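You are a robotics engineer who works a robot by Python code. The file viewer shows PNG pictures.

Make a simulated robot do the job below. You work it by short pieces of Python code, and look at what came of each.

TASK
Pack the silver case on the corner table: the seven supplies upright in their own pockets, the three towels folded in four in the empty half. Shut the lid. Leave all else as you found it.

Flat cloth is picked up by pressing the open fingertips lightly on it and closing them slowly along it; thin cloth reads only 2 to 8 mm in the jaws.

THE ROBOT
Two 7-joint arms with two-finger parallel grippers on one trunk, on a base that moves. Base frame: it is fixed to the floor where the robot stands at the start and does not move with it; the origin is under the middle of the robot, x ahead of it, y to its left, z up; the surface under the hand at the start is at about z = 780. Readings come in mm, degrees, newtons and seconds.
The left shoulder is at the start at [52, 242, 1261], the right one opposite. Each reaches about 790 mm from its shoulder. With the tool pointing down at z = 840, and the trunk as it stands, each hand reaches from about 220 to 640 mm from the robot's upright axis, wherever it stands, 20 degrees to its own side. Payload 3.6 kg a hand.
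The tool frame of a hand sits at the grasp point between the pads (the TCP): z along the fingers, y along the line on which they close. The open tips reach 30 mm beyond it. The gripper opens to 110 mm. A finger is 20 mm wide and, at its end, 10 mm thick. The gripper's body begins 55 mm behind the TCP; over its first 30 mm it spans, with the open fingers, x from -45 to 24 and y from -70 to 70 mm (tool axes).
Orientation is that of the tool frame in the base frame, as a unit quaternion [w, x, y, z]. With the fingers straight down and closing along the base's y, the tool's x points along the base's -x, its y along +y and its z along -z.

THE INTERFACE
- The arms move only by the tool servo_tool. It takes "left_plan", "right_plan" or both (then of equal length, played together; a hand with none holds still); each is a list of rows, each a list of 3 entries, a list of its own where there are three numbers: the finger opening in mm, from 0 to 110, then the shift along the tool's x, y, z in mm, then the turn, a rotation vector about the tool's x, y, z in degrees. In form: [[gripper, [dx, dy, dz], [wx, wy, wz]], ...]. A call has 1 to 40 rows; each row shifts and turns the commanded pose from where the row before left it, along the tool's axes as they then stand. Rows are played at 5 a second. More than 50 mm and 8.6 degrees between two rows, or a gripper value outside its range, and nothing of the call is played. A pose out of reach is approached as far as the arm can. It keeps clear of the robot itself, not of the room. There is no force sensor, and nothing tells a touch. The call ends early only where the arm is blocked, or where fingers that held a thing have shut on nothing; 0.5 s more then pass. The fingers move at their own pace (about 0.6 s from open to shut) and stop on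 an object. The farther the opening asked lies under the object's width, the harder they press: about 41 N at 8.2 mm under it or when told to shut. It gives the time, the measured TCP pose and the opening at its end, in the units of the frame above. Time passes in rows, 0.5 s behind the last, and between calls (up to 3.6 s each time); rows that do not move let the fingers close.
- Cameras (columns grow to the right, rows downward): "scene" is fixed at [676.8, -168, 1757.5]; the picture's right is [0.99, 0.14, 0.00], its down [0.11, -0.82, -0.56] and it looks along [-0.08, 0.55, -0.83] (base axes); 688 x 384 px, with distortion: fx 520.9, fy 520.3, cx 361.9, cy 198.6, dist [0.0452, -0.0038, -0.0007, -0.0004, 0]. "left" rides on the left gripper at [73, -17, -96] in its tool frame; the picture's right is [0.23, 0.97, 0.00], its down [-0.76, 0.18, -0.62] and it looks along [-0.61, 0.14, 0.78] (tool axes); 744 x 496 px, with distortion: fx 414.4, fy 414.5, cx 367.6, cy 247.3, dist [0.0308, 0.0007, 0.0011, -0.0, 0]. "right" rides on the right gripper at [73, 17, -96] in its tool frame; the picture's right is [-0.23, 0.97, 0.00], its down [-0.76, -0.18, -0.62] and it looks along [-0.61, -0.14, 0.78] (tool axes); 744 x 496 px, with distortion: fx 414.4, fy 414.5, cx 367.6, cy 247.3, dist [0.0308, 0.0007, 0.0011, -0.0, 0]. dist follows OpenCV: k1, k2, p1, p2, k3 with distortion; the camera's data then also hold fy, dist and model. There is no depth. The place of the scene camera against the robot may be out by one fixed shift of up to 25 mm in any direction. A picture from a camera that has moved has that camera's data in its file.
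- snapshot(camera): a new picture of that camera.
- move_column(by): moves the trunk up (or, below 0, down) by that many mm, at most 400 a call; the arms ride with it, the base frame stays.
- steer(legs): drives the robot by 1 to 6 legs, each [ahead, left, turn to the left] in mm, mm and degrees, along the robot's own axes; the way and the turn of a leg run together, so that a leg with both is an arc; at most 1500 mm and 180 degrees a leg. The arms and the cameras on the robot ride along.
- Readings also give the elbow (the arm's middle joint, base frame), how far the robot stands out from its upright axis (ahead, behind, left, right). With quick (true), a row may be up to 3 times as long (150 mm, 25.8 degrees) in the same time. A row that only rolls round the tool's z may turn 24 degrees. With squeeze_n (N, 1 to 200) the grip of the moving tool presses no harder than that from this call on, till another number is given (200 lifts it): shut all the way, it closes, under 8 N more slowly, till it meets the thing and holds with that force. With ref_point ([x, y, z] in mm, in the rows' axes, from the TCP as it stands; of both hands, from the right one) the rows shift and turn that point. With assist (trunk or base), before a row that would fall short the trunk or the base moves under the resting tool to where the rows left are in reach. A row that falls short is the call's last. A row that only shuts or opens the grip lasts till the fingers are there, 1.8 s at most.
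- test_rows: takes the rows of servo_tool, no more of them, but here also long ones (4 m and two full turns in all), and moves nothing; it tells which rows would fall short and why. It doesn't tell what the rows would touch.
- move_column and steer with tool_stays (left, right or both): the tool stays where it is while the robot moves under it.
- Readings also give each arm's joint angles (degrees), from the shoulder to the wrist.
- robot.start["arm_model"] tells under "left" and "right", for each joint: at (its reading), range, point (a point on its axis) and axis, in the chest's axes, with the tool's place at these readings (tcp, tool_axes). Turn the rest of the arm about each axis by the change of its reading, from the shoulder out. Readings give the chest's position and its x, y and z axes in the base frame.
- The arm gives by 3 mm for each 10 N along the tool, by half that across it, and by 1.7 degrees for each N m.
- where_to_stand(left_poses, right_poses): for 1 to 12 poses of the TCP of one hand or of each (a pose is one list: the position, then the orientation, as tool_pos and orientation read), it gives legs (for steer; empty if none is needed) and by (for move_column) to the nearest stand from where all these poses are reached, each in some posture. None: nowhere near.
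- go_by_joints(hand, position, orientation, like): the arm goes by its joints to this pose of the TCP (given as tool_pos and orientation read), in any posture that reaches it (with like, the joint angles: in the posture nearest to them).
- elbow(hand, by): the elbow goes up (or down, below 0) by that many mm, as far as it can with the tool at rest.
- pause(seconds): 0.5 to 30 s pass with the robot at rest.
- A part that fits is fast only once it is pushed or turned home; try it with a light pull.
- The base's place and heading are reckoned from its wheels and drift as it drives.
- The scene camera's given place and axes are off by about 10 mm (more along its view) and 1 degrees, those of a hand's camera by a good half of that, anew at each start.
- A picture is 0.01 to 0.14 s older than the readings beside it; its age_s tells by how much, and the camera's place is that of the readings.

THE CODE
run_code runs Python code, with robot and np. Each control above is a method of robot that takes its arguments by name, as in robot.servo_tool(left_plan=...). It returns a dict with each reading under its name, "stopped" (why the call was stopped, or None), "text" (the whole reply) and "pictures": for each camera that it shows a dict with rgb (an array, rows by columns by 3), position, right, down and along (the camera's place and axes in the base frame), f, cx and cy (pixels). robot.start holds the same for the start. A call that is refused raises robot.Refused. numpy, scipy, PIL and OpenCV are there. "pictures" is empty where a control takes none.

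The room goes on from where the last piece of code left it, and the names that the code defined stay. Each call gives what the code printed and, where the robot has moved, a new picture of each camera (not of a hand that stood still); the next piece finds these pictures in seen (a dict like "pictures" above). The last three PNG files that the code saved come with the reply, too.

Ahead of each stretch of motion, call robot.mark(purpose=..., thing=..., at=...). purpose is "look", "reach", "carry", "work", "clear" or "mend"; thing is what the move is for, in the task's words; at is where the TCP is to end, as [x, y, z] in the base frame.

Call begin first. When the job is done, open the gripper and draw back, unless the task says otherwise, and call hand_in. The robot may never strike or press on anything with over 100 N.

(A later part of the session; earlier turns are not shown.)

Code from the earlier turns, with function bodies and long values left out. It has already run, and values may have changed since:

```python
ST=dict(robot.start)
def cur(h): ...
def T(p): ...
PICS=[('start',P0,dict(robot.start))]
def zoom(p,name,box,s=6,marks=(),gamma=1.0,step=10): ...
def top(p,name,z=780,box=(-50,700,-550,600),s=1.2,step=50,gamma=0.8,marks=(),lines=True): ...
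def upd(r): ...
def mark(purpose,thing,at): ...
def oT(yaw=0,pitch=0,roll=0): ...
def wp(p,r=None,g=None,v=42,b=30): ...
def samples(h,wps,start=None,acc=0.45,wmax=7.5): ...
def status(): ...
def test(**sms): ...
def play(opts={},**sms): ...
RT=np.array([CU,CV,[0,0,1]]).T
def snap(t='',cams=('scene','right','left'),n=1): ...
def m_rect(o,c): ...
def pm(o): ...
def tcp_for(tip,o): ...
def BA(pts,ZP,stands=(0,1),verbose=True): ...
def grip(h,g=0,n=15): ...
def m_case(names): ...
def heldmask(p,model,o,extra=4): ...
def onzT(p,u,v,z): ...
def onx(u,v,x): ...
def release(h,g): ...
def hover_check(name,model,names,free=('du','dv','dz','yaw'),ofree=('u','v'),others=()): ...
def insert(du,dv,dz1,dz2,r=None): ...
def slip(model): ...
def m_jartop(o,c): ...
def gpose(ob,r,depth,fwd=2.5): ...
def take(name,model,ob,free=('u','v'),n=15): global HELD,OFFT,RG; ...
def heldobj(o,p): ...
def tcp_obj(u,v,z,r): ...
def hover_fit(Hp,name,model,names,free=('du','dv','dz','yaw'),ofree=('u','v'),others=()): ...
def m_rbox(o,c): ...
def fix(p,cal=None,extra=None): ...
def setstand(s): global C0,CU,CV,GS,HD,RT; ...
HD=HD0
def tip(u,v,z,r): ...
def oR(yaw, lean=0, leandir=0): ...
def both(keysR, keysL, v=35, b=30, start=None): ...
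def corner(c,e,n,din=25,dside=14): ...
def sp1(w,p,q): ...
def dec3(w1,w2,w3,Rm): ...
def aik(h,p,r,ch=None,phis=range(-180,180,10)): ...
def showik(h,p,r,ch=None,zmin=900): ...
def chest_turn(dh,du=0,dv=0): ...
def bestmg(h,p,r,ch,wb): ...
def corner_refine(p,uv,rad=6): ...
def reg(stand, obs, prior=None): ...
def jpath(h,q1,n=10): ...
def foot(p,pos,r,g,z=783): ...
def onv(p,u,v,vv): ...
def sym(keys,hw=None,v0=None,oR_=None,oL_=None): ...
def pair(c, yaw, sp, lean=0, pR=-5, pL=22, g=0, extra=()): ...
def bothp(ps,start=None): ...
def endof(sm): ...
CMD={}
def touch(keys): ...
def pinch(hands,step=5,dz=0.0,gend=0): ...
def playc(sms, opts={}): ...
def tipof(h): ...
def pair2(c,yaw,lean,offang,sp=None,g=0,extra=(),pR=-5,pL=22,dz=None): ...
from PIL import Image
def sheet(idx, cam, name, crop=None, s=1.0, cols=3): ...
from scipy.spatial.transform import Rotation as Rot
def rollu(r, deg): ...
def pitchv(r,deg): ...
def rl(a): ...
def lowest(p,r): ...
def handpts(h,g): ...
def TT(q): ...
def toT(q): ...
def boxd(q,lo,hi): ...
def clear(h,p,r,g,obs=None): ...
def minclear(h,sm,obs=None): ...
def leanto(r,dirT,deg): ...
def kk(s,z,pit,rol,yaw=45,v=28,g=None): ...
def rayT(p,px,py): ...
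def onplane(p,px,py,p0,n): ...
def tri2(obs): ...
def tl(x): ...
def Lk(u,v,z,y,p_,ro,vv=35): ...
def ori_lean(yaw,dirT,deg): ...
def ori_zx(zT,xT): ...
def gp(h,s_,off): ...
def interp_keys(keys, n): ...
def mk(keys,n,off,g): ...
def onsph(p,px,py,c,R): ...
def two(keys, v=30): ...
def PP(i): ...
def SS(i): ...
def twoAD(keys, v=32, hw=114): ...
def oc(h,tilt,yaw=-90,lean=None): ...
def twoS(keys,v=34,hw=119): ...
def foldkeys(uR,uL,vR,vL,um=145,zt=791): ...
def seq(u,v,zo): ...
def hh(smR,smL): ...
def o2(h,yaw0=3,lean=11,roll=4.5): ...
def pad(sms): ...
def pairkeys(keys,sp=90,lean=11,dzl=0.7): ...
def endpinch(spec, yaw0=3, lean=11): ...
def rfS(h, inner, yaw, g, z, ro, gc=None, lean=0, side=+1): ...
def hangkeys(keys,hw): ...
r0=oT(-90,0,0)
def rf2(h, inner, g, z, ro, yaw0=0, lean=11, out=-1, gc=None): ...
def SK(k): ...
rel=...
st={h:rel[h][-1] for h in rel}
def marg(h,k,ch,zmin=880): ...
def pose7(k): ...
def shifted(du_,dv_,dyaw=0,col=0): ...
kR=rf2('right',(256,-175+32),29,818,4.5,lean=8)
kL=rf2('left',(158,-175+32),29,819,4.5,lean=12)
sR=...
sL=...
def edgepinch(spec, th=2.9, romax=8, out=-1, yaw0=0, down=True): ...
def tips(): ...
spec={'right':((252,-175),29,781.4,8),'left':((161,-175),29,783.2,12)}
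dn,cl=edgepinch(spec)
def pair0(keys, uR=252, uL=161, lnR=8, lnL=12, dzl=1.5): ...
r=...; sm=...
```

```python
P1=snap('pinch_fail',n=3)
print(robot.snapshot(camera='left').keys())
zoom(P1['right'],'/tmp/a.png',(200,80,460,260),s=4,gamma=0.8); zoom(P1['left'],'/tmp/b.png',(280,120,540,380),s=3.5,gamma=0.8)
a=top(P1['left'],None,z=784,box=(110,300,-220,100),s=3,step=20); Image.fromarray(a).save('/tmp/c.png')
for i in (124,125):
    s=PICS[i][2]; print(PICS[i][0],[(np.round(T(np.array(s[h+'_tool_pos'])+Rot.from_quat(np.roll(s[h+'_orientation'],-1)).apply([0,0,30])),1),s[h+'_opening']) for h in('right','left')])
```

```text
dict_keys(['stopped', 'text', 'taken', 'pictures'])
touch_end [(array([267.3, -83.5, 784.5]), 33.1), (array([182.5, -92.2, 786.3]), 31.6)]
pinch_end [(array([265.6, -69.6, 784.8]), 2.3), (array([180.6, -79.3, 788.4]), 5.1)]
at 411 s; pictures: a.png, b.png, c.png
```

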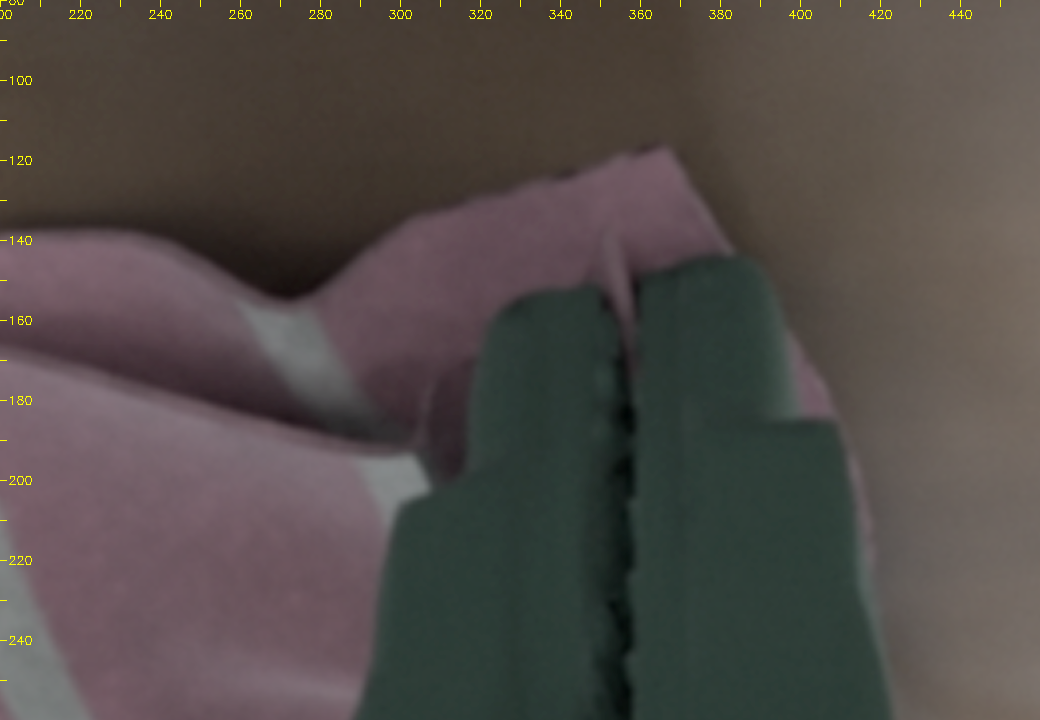

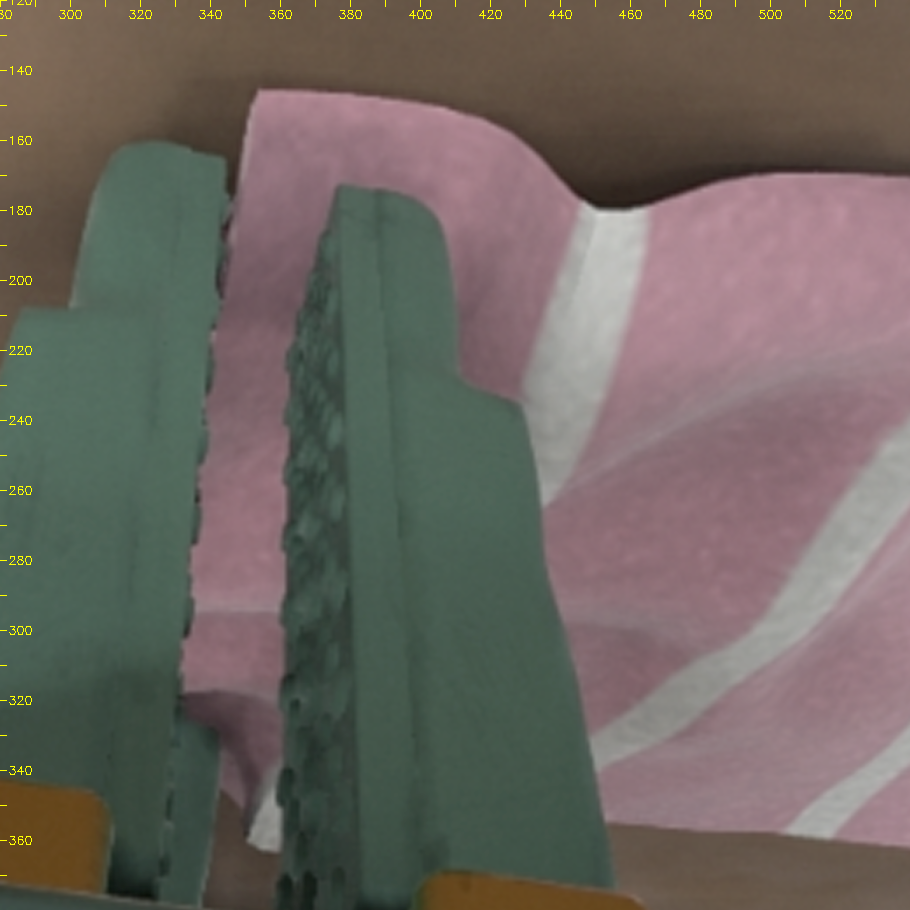

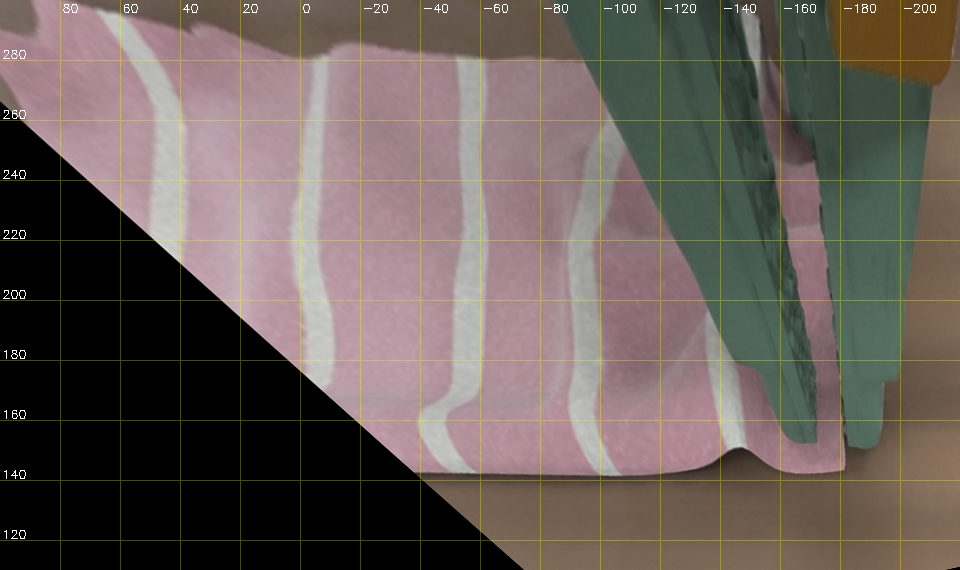

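```python
LN=9
def pairk(keys,sp=92,lean=LN,dzl=1.2):
    # keys: (u,v,z,theta,tilt,opening[,speed,blend])
    wR=[];wL=[]
    for k in keys:
        u,v,z,th,tilt,g=k[:6]; vv=k[6] if len(k)>6 else 34; bl=k[7] if len(k)>7 else 30
        d=np.array([np.cos(np.radians(th)),np.sin(np.radians(th))])*sp/2
        rR=leanto(oT(th-180,lean,0),[-1,0,0],tilt); rL=leanto(oT(th,lean,0),[-1,0,0],tilt)
        wR.append(((u+d[0],v+d[1],z),rR,g,vv,bl)); wL.append(((u-d[0],v-d[1],z+dzl),rL,g,vv,bl))
    return wR,wL
kR,kL=pairk([(206,-182,812,0,0,26,14,12),(206,-120,826,0,0,36,30),(206,-61,815,0,0,40,25)])
k0R=rf2('right',(252,-176),20,788,2,lean=8); k0L=rf2('left',(161,-175),20,790,2,lean=12)
sm=both([k0R+(5,0)]+kR,[k0L+(5,0)]+kL,start=CMD)
r=test(**sm); print(hh(sm['right'],sm['left']),[round(s[2]) for s in sm['right']])
if 'every row' in r['text'] and min(hh(sm['right'],sm['left']))>15:
    mark('mend','pink towel',sm['right'][-1][0])
    playc(sm); tips()
    P1=snap('pre_mid',n=2)
    a=top(P1['left'],None,z=784,box=(110,300,-220,100),s=3,step=20); Image.fromarray(a).save('/tmp/b.png')
    a=top(P1['right'],None,z=784,box=(110,300,-220,100),s=3,step=20); Image.fromarray(a).save('/tmp/c.png')
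```

```text
10 rows; test: every row is in reach
[32, 32, 31, 30, 30, 30, 30, 30, 30, 30] [6, 17, 22, 26, 29, 34, 37, 38, 40, 40]
right 10 rows; err [0.  0.4 0.5] 0.16 open 39.8
left 10 rows; err [0.2 0.1 0.4] 0.26 open 39.8
{'right': ([252.1, -60.7, 815.5], 39.8), 'left': ([160.1, -60.8, 816.6], 39.8)}
at 414 s; pictures: scene, right, left, b.png, c.png
```

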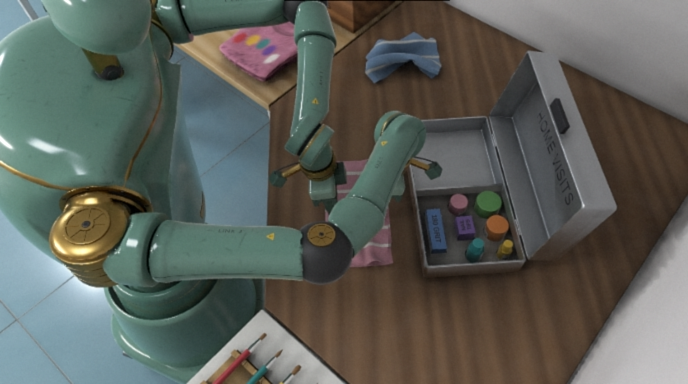

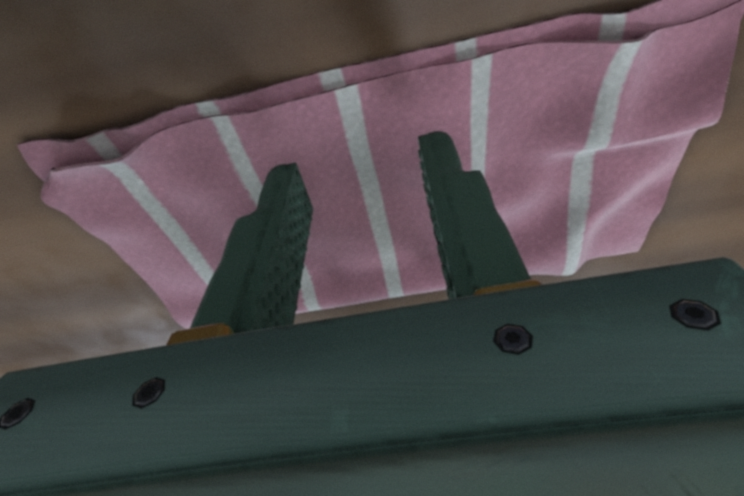

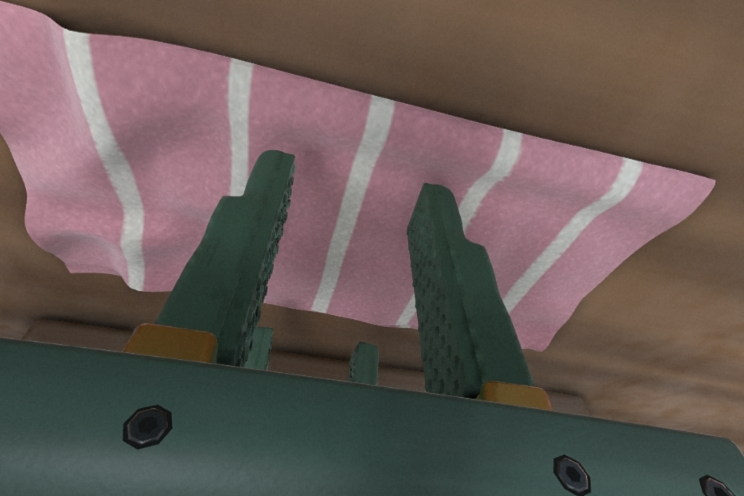

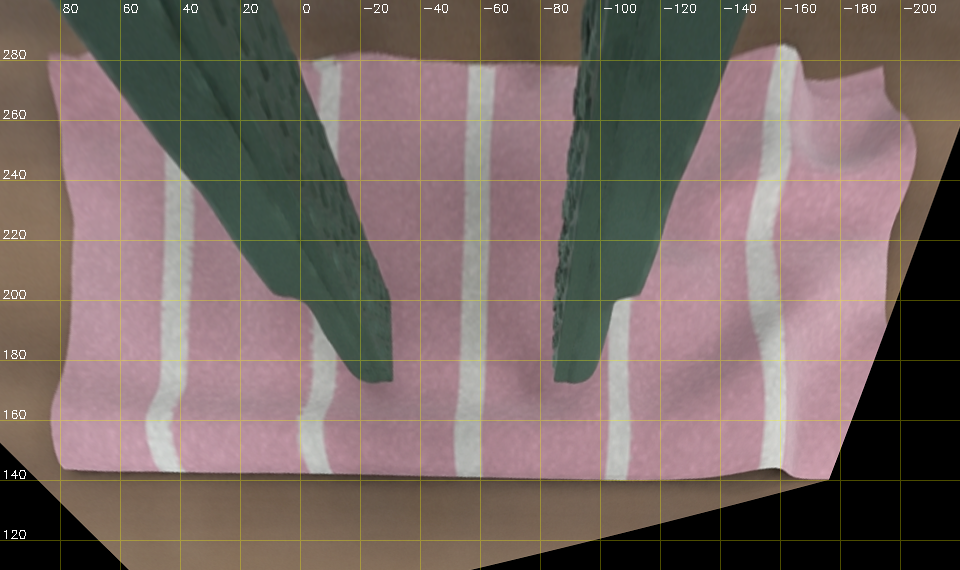

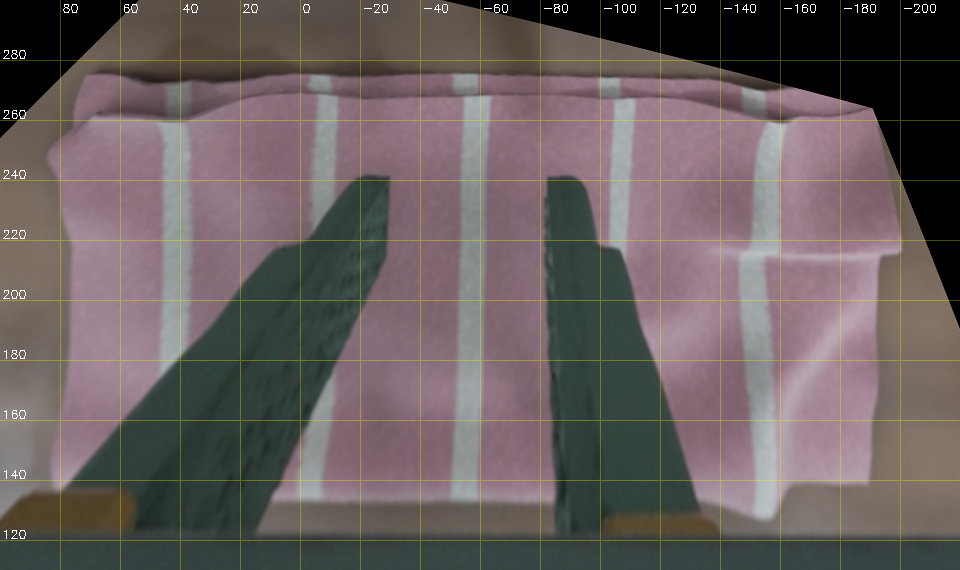

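```python
kR,kL=pairk([(206,-61,794,0,0,40,15,0),(206,-61,783,0,0,40,4)],dzl=1.5)
sm=both(kR,kL,start=CMD)
mark('reach','pink towel',sm['right'][-1][0])
playc(sm); tips()
def closeS(hands,n=8,dz=0.6):
    out={}
    for h in hands:
        p,r,g=CMD[h]; out[h]=[(p+[0,0,dz*(i+1)/n],r,round(g*(1-(i+1)/n),1)) for i in range(n)]+[(p+[0,0,dz],r,0.0)]
    return out
playc(closeS(('right','left'))); tips()
P1=snap('mid_pinch',n=2)
```

```text
right 6 rows; err [0.1 1.1 2. ] 0.33 open 39.8
left 6 rows; err [0.5 0.1 1.4] 0.16 open 39.8
{'right': ([252.2, -59.9, 784.9], 39.8), 'left': ([160.4, -60.9, 785.9], 39.8)}
right 9 rows; err [0.3 0.9 1.4] 0.24 open 2.3
left 9 rows; err [0.1 0.7 0.9] 0.24 open 2.3
{'right': ([252.4, -60.1, 785.0], 2.3), 'left': ([160.0, -60.4, 786.0], 2.3)}
at 419 s; pictures: scene, right, left
```

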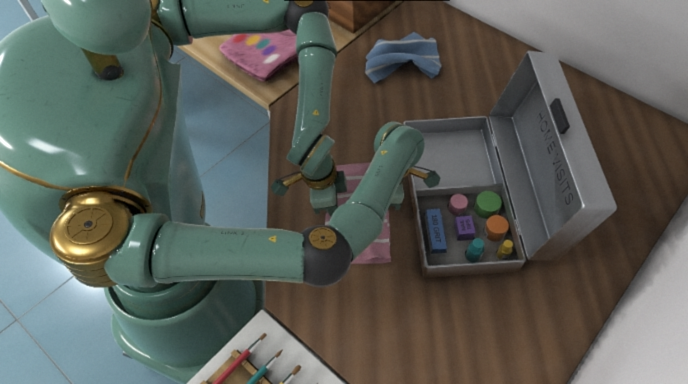

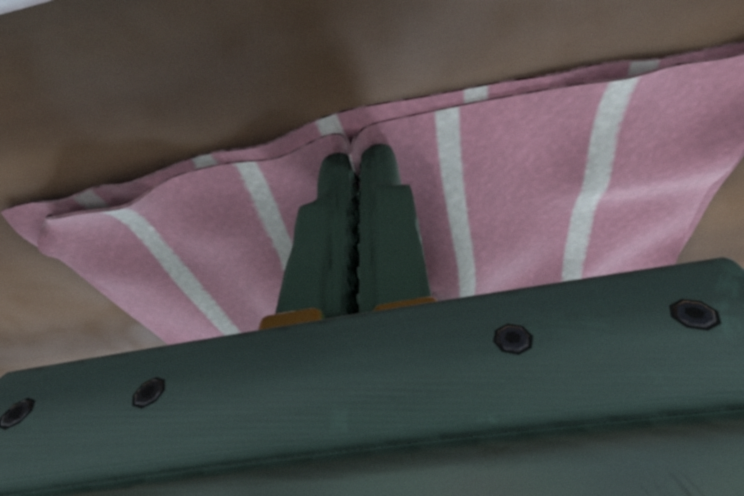

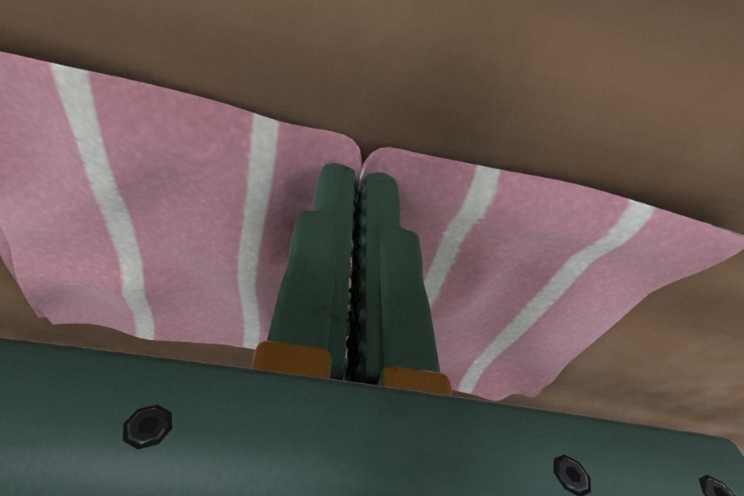

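```python
zoom(P1['right'],'/tmp/a.png',(270,80,450,200),s=6,gamma=0.7); zoom(P1['left'],'/tmp/b.png',(290,110,440,220),s=6,gamma=0.7)
a=top(P1['right'],None,z=784,box=(200,300,-200,90),s=3.5,step=10); Image.fromarray(a).save('/tmp/c.png')
```

```text
at 419 s; pictures: a.png, b.png, c.png
```

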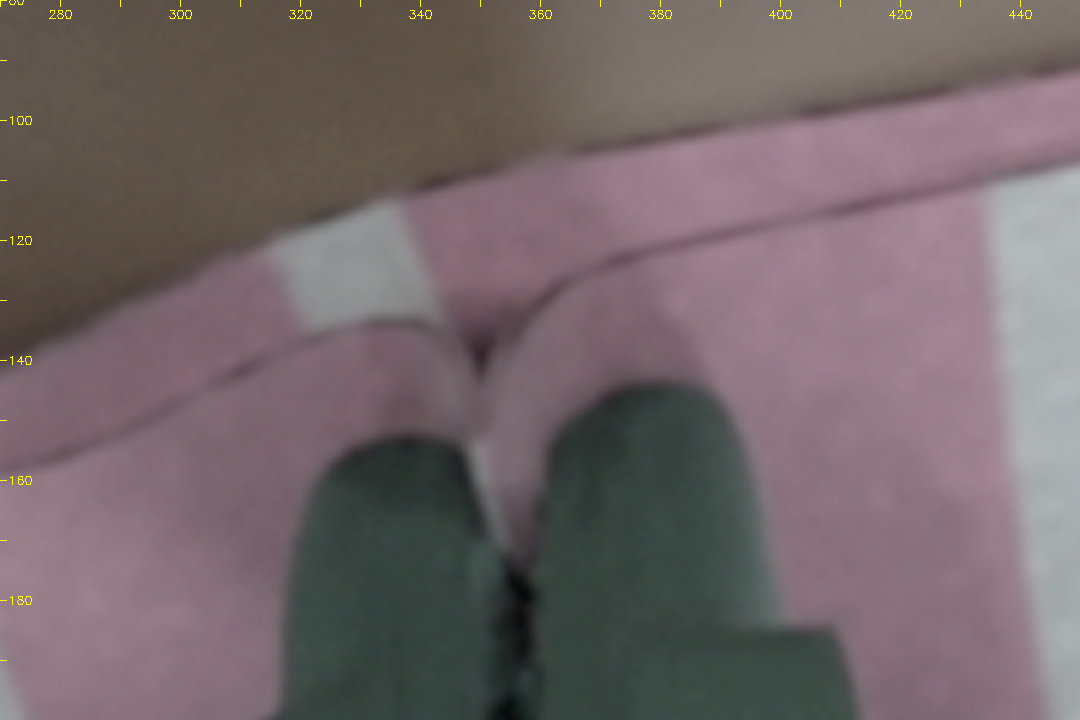

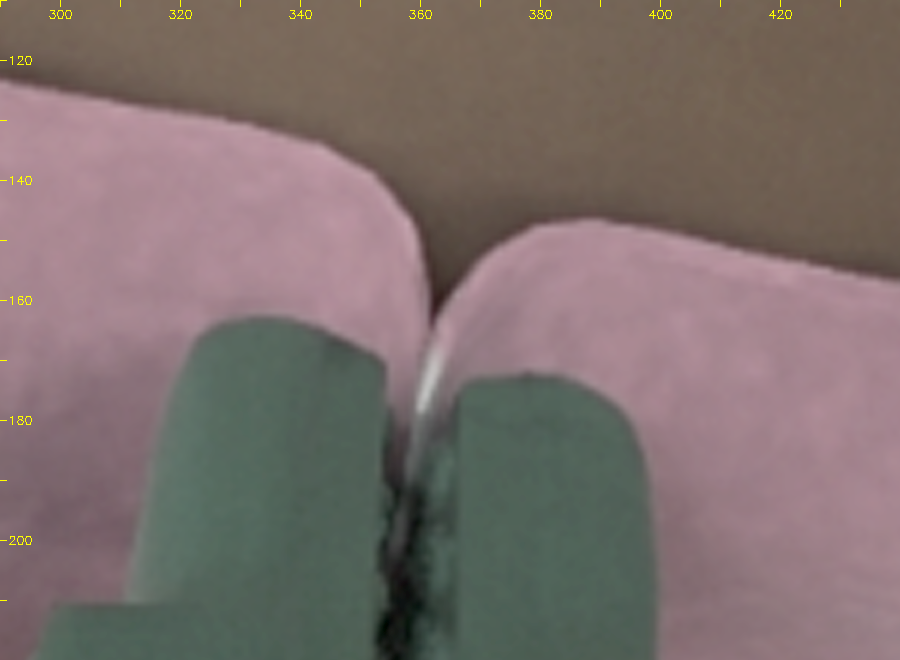

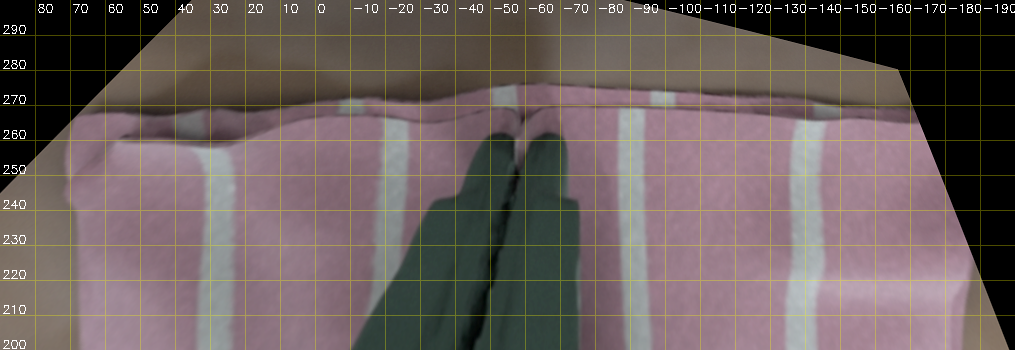

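```python
kR,kL=pairk([(206,-61,815,0,0,0,9)],dzl=1.5)
sm=both(kR,kL,start=CMD)
mark('work','pink towel',sm['right'][-1][0])
playc(sm); tips()
P1=snap('mid_lift',n=2)
zoom(P1['right'],'/tmp/a.png',(200,20,520,220),s=3.5,gamma=0.7); zoom(P1['left'],'/tmp/b.png',(220,40,540,240),s=3.5,gamma=0.7)
```

```text
right 4 rows; err [0.  0.9 0.9] 0.13 open 2.3
left 4 rows; err [0.1 1.  1. ] 0.32 open 2.3
{'right': ([252.1, -60.2, 815.9], 2.3), 'left': ([160.0, -60.1, 817.4], 2.3)}
at 420 s; pictures: scene, right, left, a.png, b.png
```

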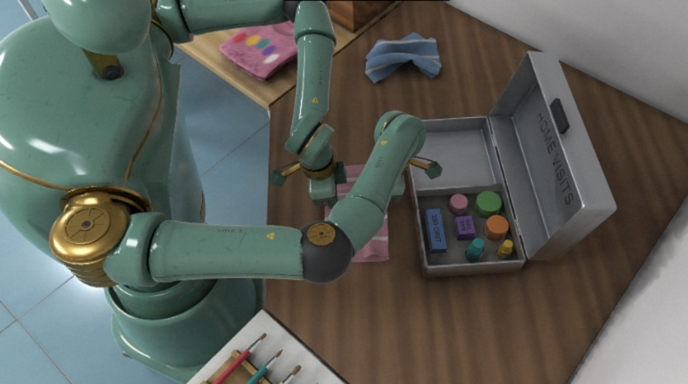

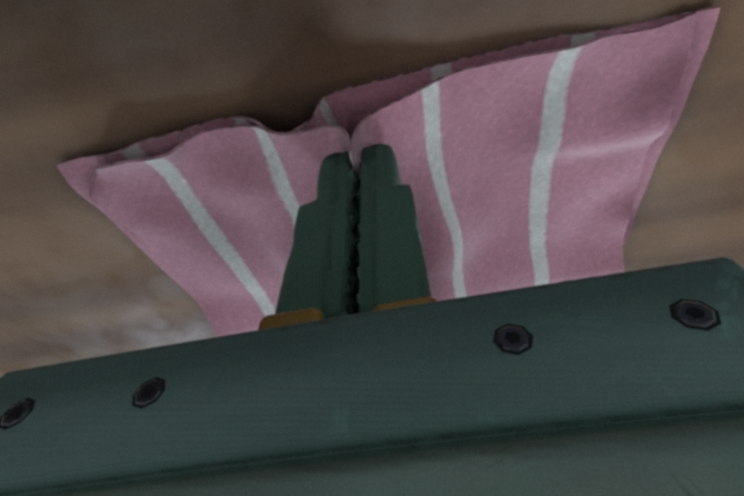

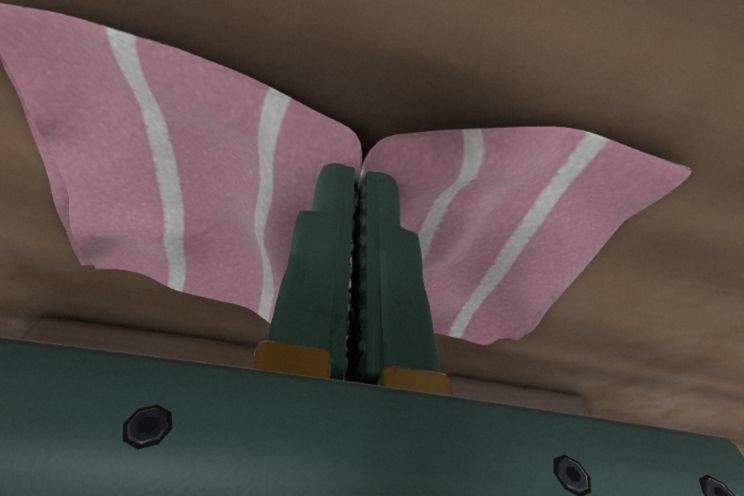

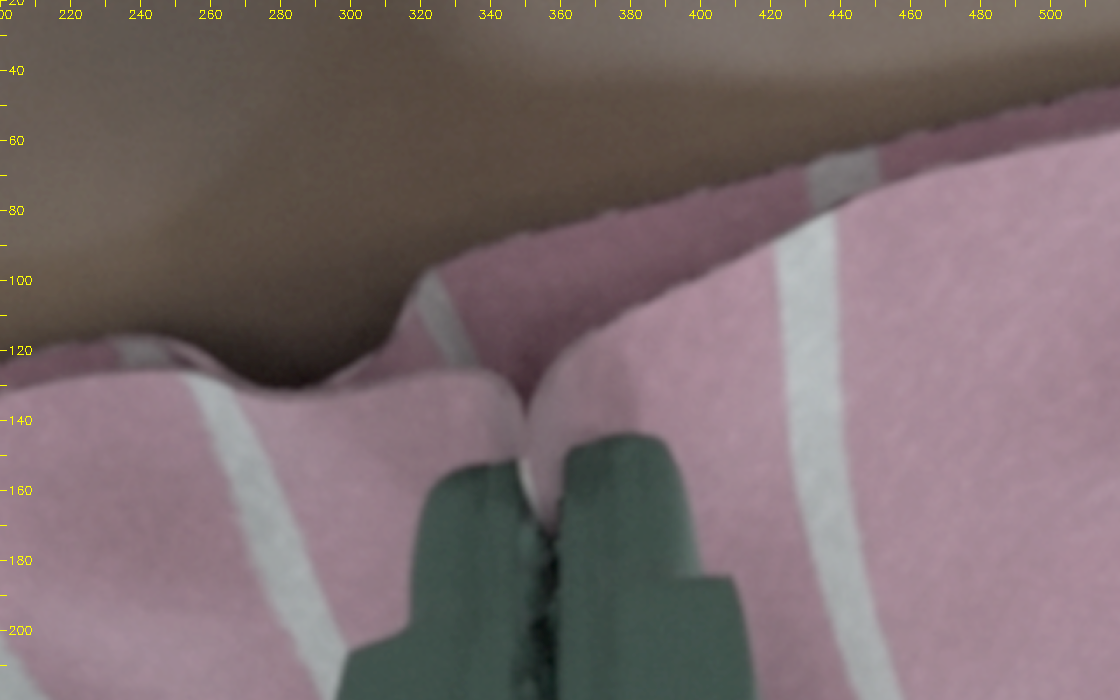

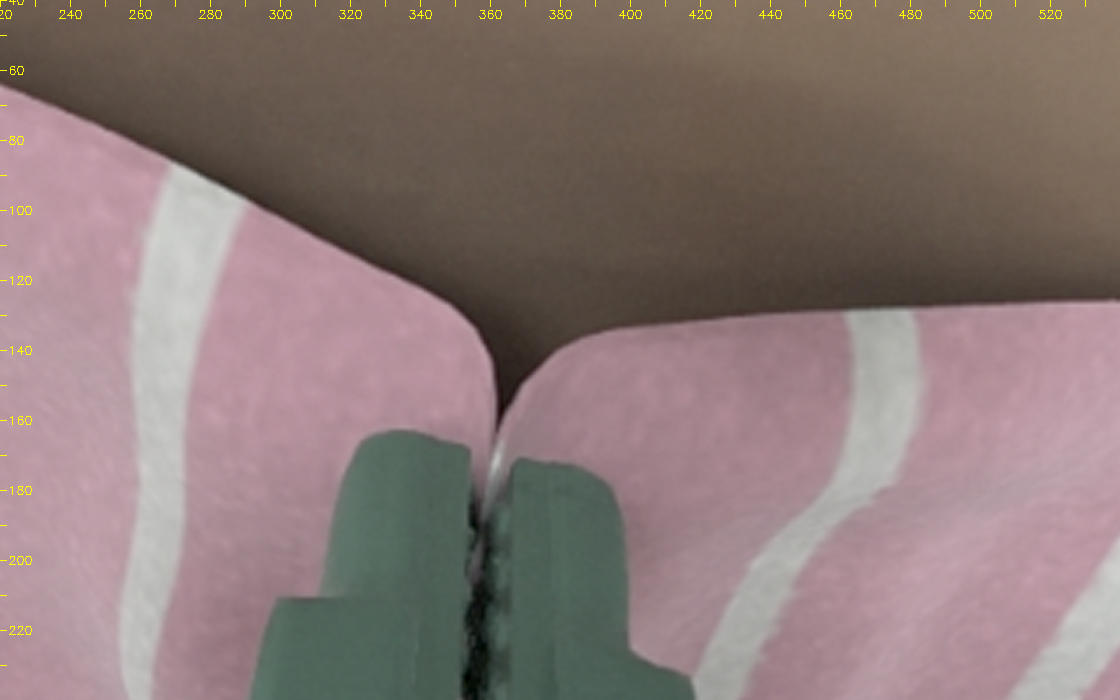

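```python
rP=oT(-180,LN,0)
def R1(v,z,g,u=252): return (tip(u,v,z,rP),rP,float(g))
sm={'right':[R1(-61,812,12),R1(-60,810,35),R1(-58,810,60),R1(-56,810,84)]}
mark('mend','pink towel',sm['right'][-1][0])
playc(sm); tips()
P1=snap('mid_open',cams=('right',),n=2)
zoom(P1['right'],'/tmp/a.png',(150,0,570,260),s=2.7,gamma=0.7)
a=top(P1['right'],None,z=784,box=(200,300,-200,90),s=3.5,step=10); Image.fromarray(a).save('/tmp/c.png')
```

```text
right 4 rows; err [-0.2  0.6  0.8] 0.16 open 84.6
{'right': ([251.7, -55.5, 810.8], 84.6), 'left': ([160.1, -60.0, 817.3], 2.3)}
at 421 s; pictures: scene, right, a.png, c.png
```

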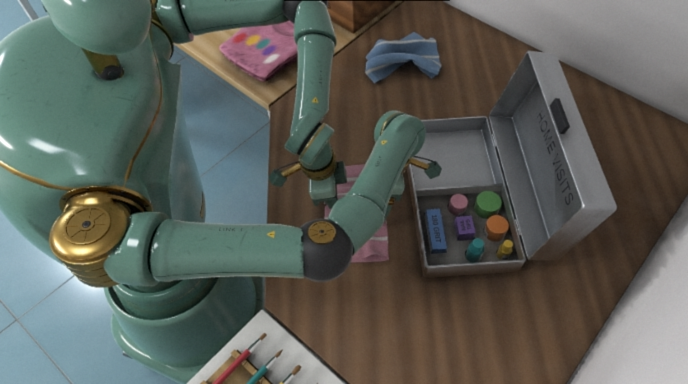

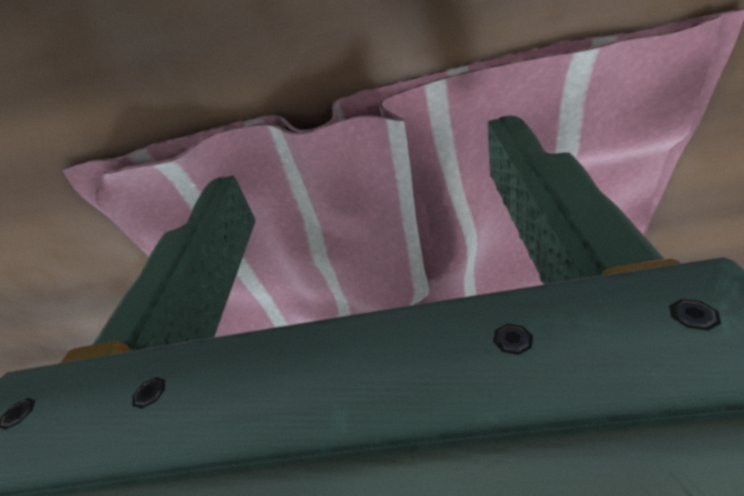

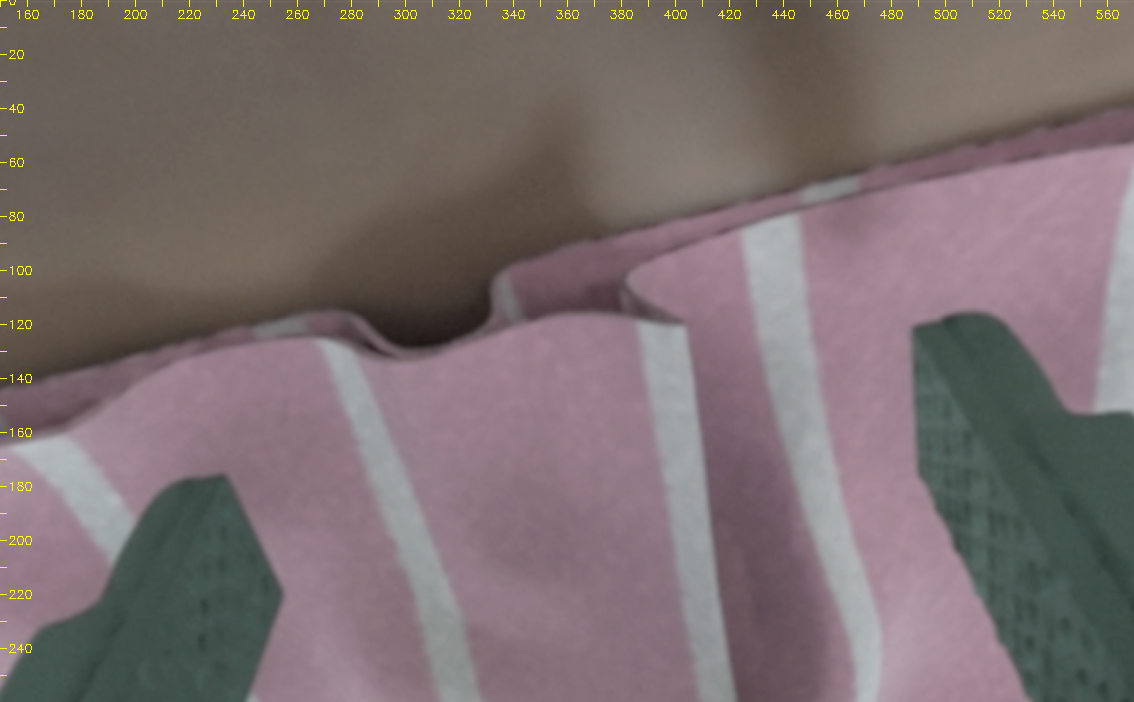

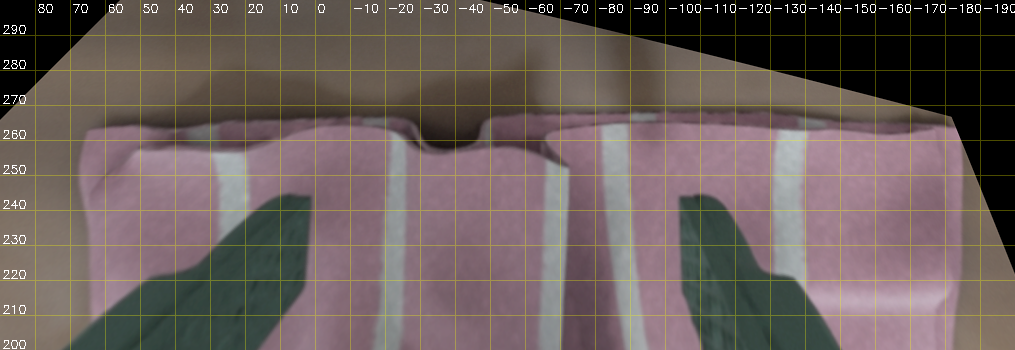

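```python
U=247
dn=[R1(-58,798,78,U),R1(-59,789,76,U),R1(-59,785,76,U),R1(-59,783,76,U)]
cl=[R1(-59-1.0*(76-g)/58,783,g,U) for g in (70,63,56,49,42,35,29,23,18)]
sm={'right':dn+cl}
print(hh(sm['right'],[CMD['left']]))
playc(sm); tips()
P1=snap('mid_gather',cams=('right',),n=2)
zoom(P1['right'],'/tmp/a.png',(220,60,480,260),s=4,gamma=0.7)
a=top(P1['right'],None,z=784,box=(200,300,-200,90),s=3.5,step=10); Image.fromarray(a).save('/tmp/c.png')
```

```text
[27, 30, 30, 30, 30, 30, 30, 30, 30, 30, 30, 30, 30]
right 13 rows; err [0.  1.3 2.3] 0.12 open 17.6
{'right': ([247.0, -58.8, 785.3], 17.6), 'left': ([159.9, -60.3, 817.4], 2.3)}
at 425 s; pictures: scene, right, a.png, c.png
```

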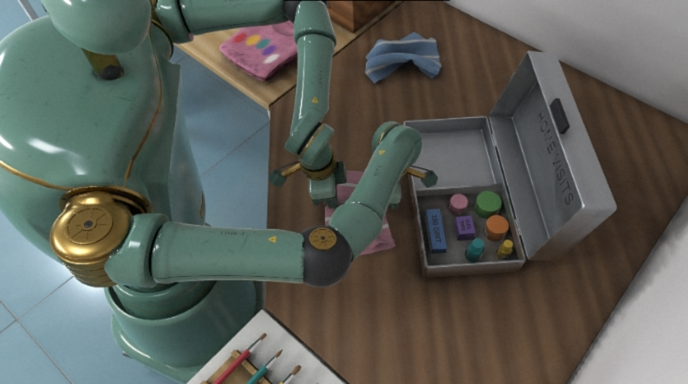

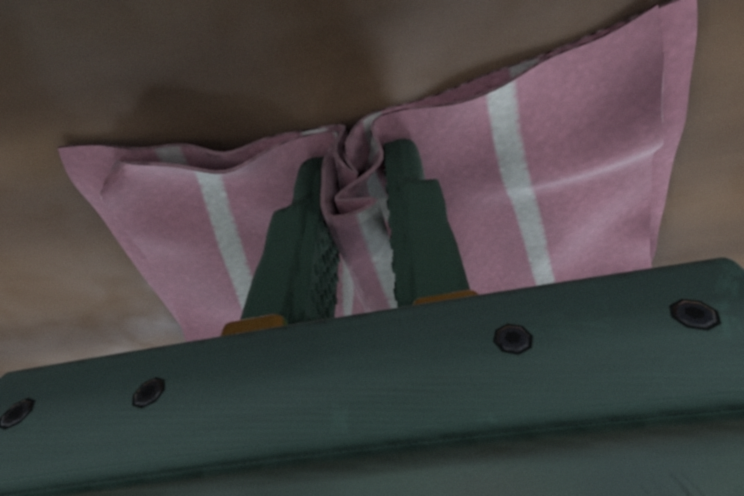

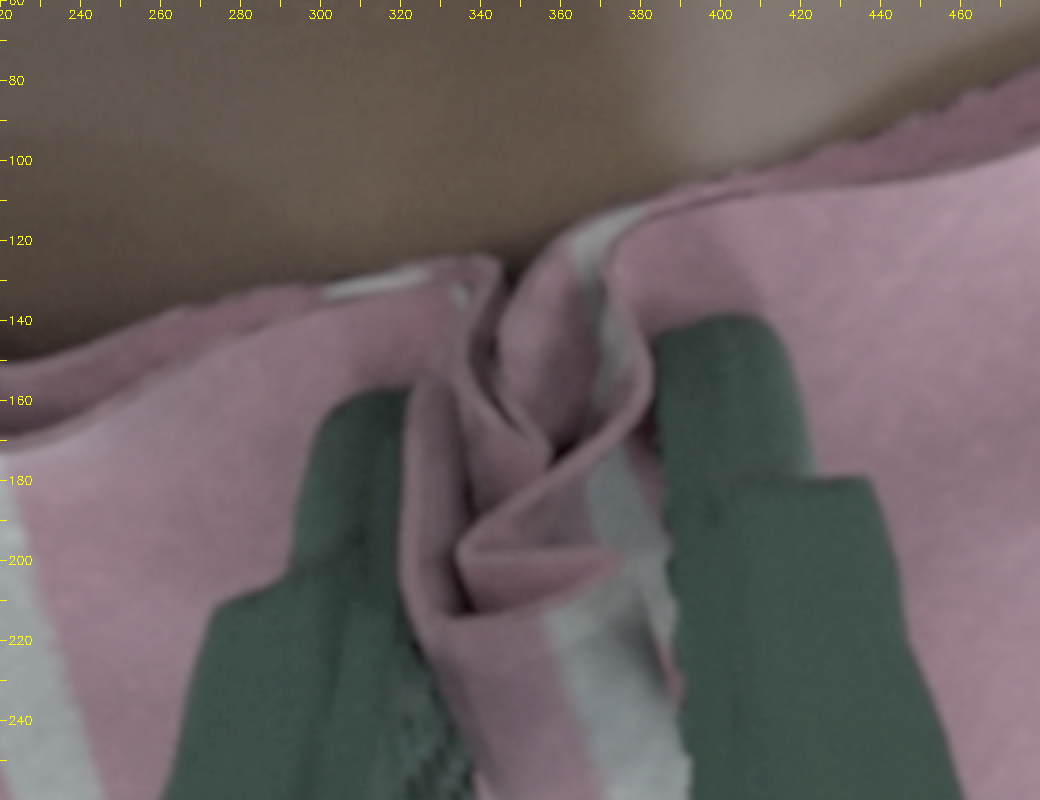

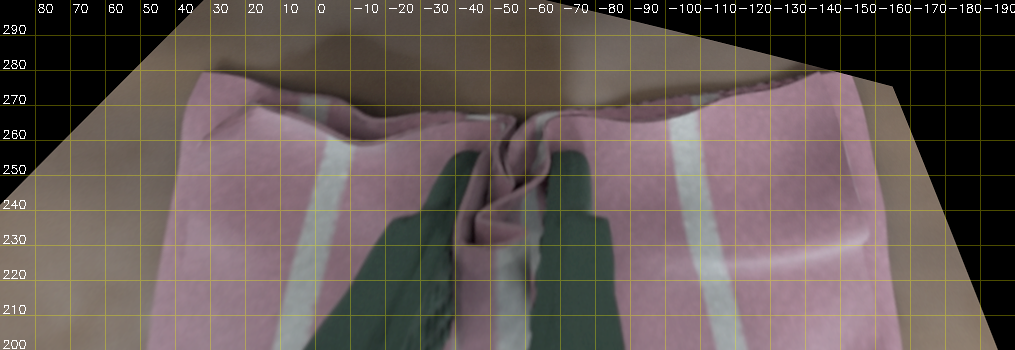

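```python
for nm,px in dict(lowapex=(355,176),z1=(335,198),apex=(372,198),left=(328,216),foot=(346,128)).items():
    print(nm,[onplane(P1['right'],*px,np.array([u,0,0.]),np.array([1.,0,0])) for u in (262,266)])
```

```text
lowapex [array([262. , -59.2, 804.9]), array([266. , -60.1, 810.2])]
z1 [array([262. , -53.3, 812.8]), array([266. , -54.5, 817.6])]
apex [array([262. , -63.6, 815.8]), array([266. , -64.3, 820.5])]
left [array([262. , -51.5, 819.5]), array([266. , -52.8, 824. ])]
foot [array([262. , -56.7, 778.8]), array([266. , -57.7, 785.5])]
at 425 s; pictures: none, as the robot has not moved
```

```python
sm={'right':[R1(-60,785.5,14,U),R1(-60,789,10,U),R1(-60,792,0,U),R1(-60,793,0,U),R1(-60,793,0,U)]}
playc(sm); tips()
P1=snap('mid_shut',cams=('right',),n=2)
zoom(P1['right'],'/tmp/a.png',(220,60,480,260),s=4,gamma=0.7)
```

```text
right 5 rows; err [0.5 1.2 0.4] 0.12 open 10.1
{'right': ([247.4, -58.9, 793.4], 10.1), 'left': ([160.1, -60.0, 817.4], 2.3)}
at 426 s; pictures: scene, right, a.png
```

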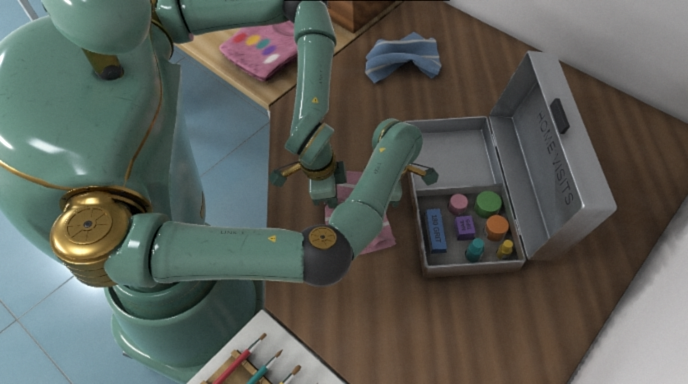

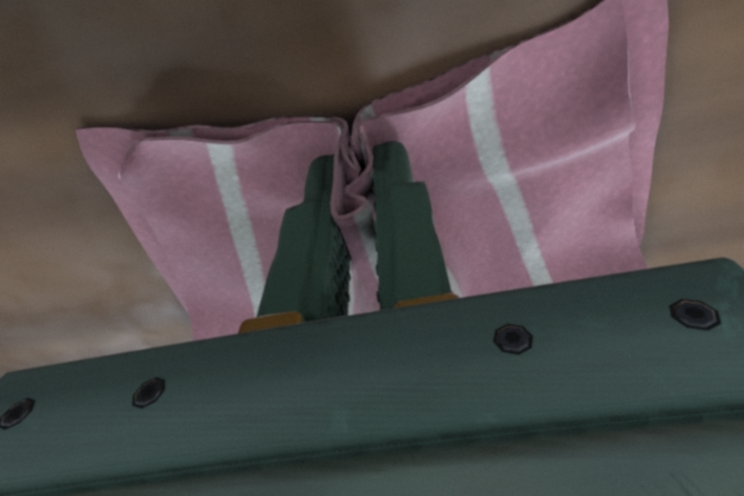

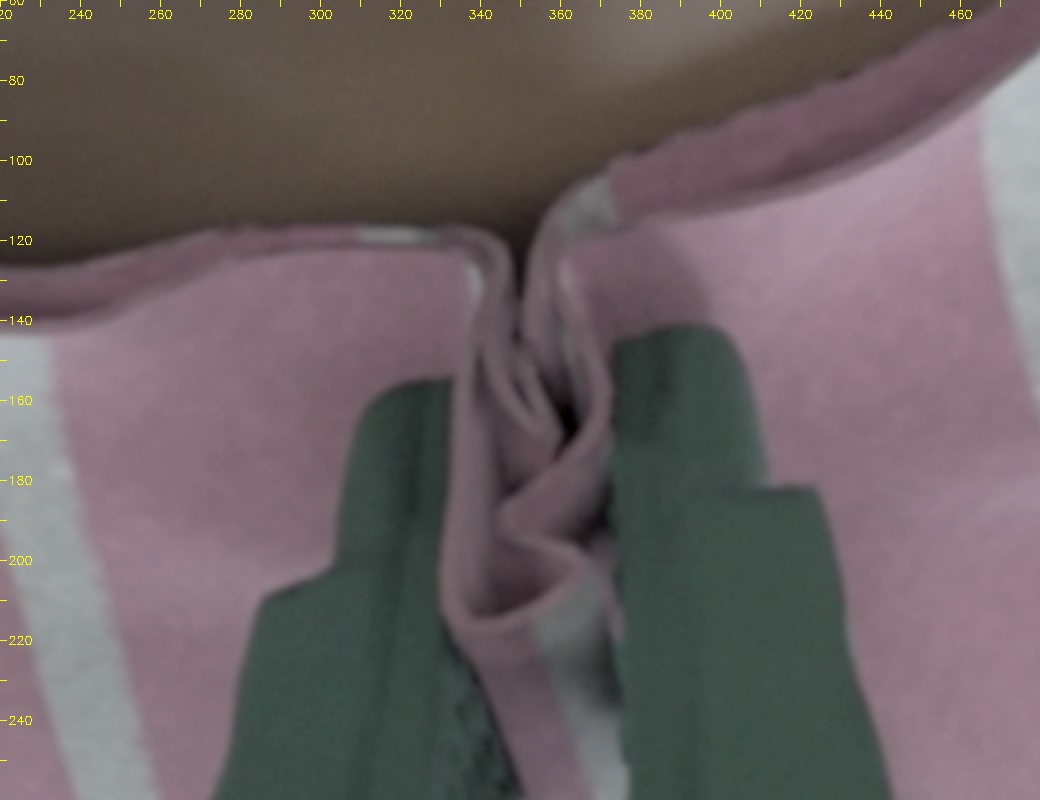

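```python
def shiftS(h,d): 
    p,r,g=CMD[h]; return p+RT@np.array(d,float),r,g
def trans(ds,v=20):
    out={}
    kk={h:[(tuple(T(CMD[h][0]+CMD[h][1].apply([0,0,30]))+np.array(d,float)),CMD[h][1],CMD[h][2],v) for d in ds] for h in('right','left')}
    return both(kk['right'],kk['left'],start=CMD)
sm=trans([(0,0,125)],v=18)
r=test(**sm)
mark('work','pink towel',sm['right'][-1][0])
playc(sm); tips()
P1=snap('mid_hang',n=2)
zoom(P1['right'],'/tmp/a.png',(240,0,480,240),s=4,gamma=0.7); zoom(P1['left'],'/tmp/b.png',(240,0,480,240),s=4,gamma=0.7)
zoom(P1['scene'],'/tmp/c.png',(300,130,420,270),s=6,gamma=0.7)
```

```text
9 rows; test: every row is in reach
right 9 rows; err [0.3 0.5 0.5] 0.23 open 10.1
left 9 rows; err [0.1 0.7 1. ] 0.44 open 2.3
{'right': ([247.2, -59.6, 918.5], 10.1), 'left': ([159.9, -60.5, 942.4], 2.3)}
at 429 s; pictures: scene, right, left, a.png, b.png, c.png
```

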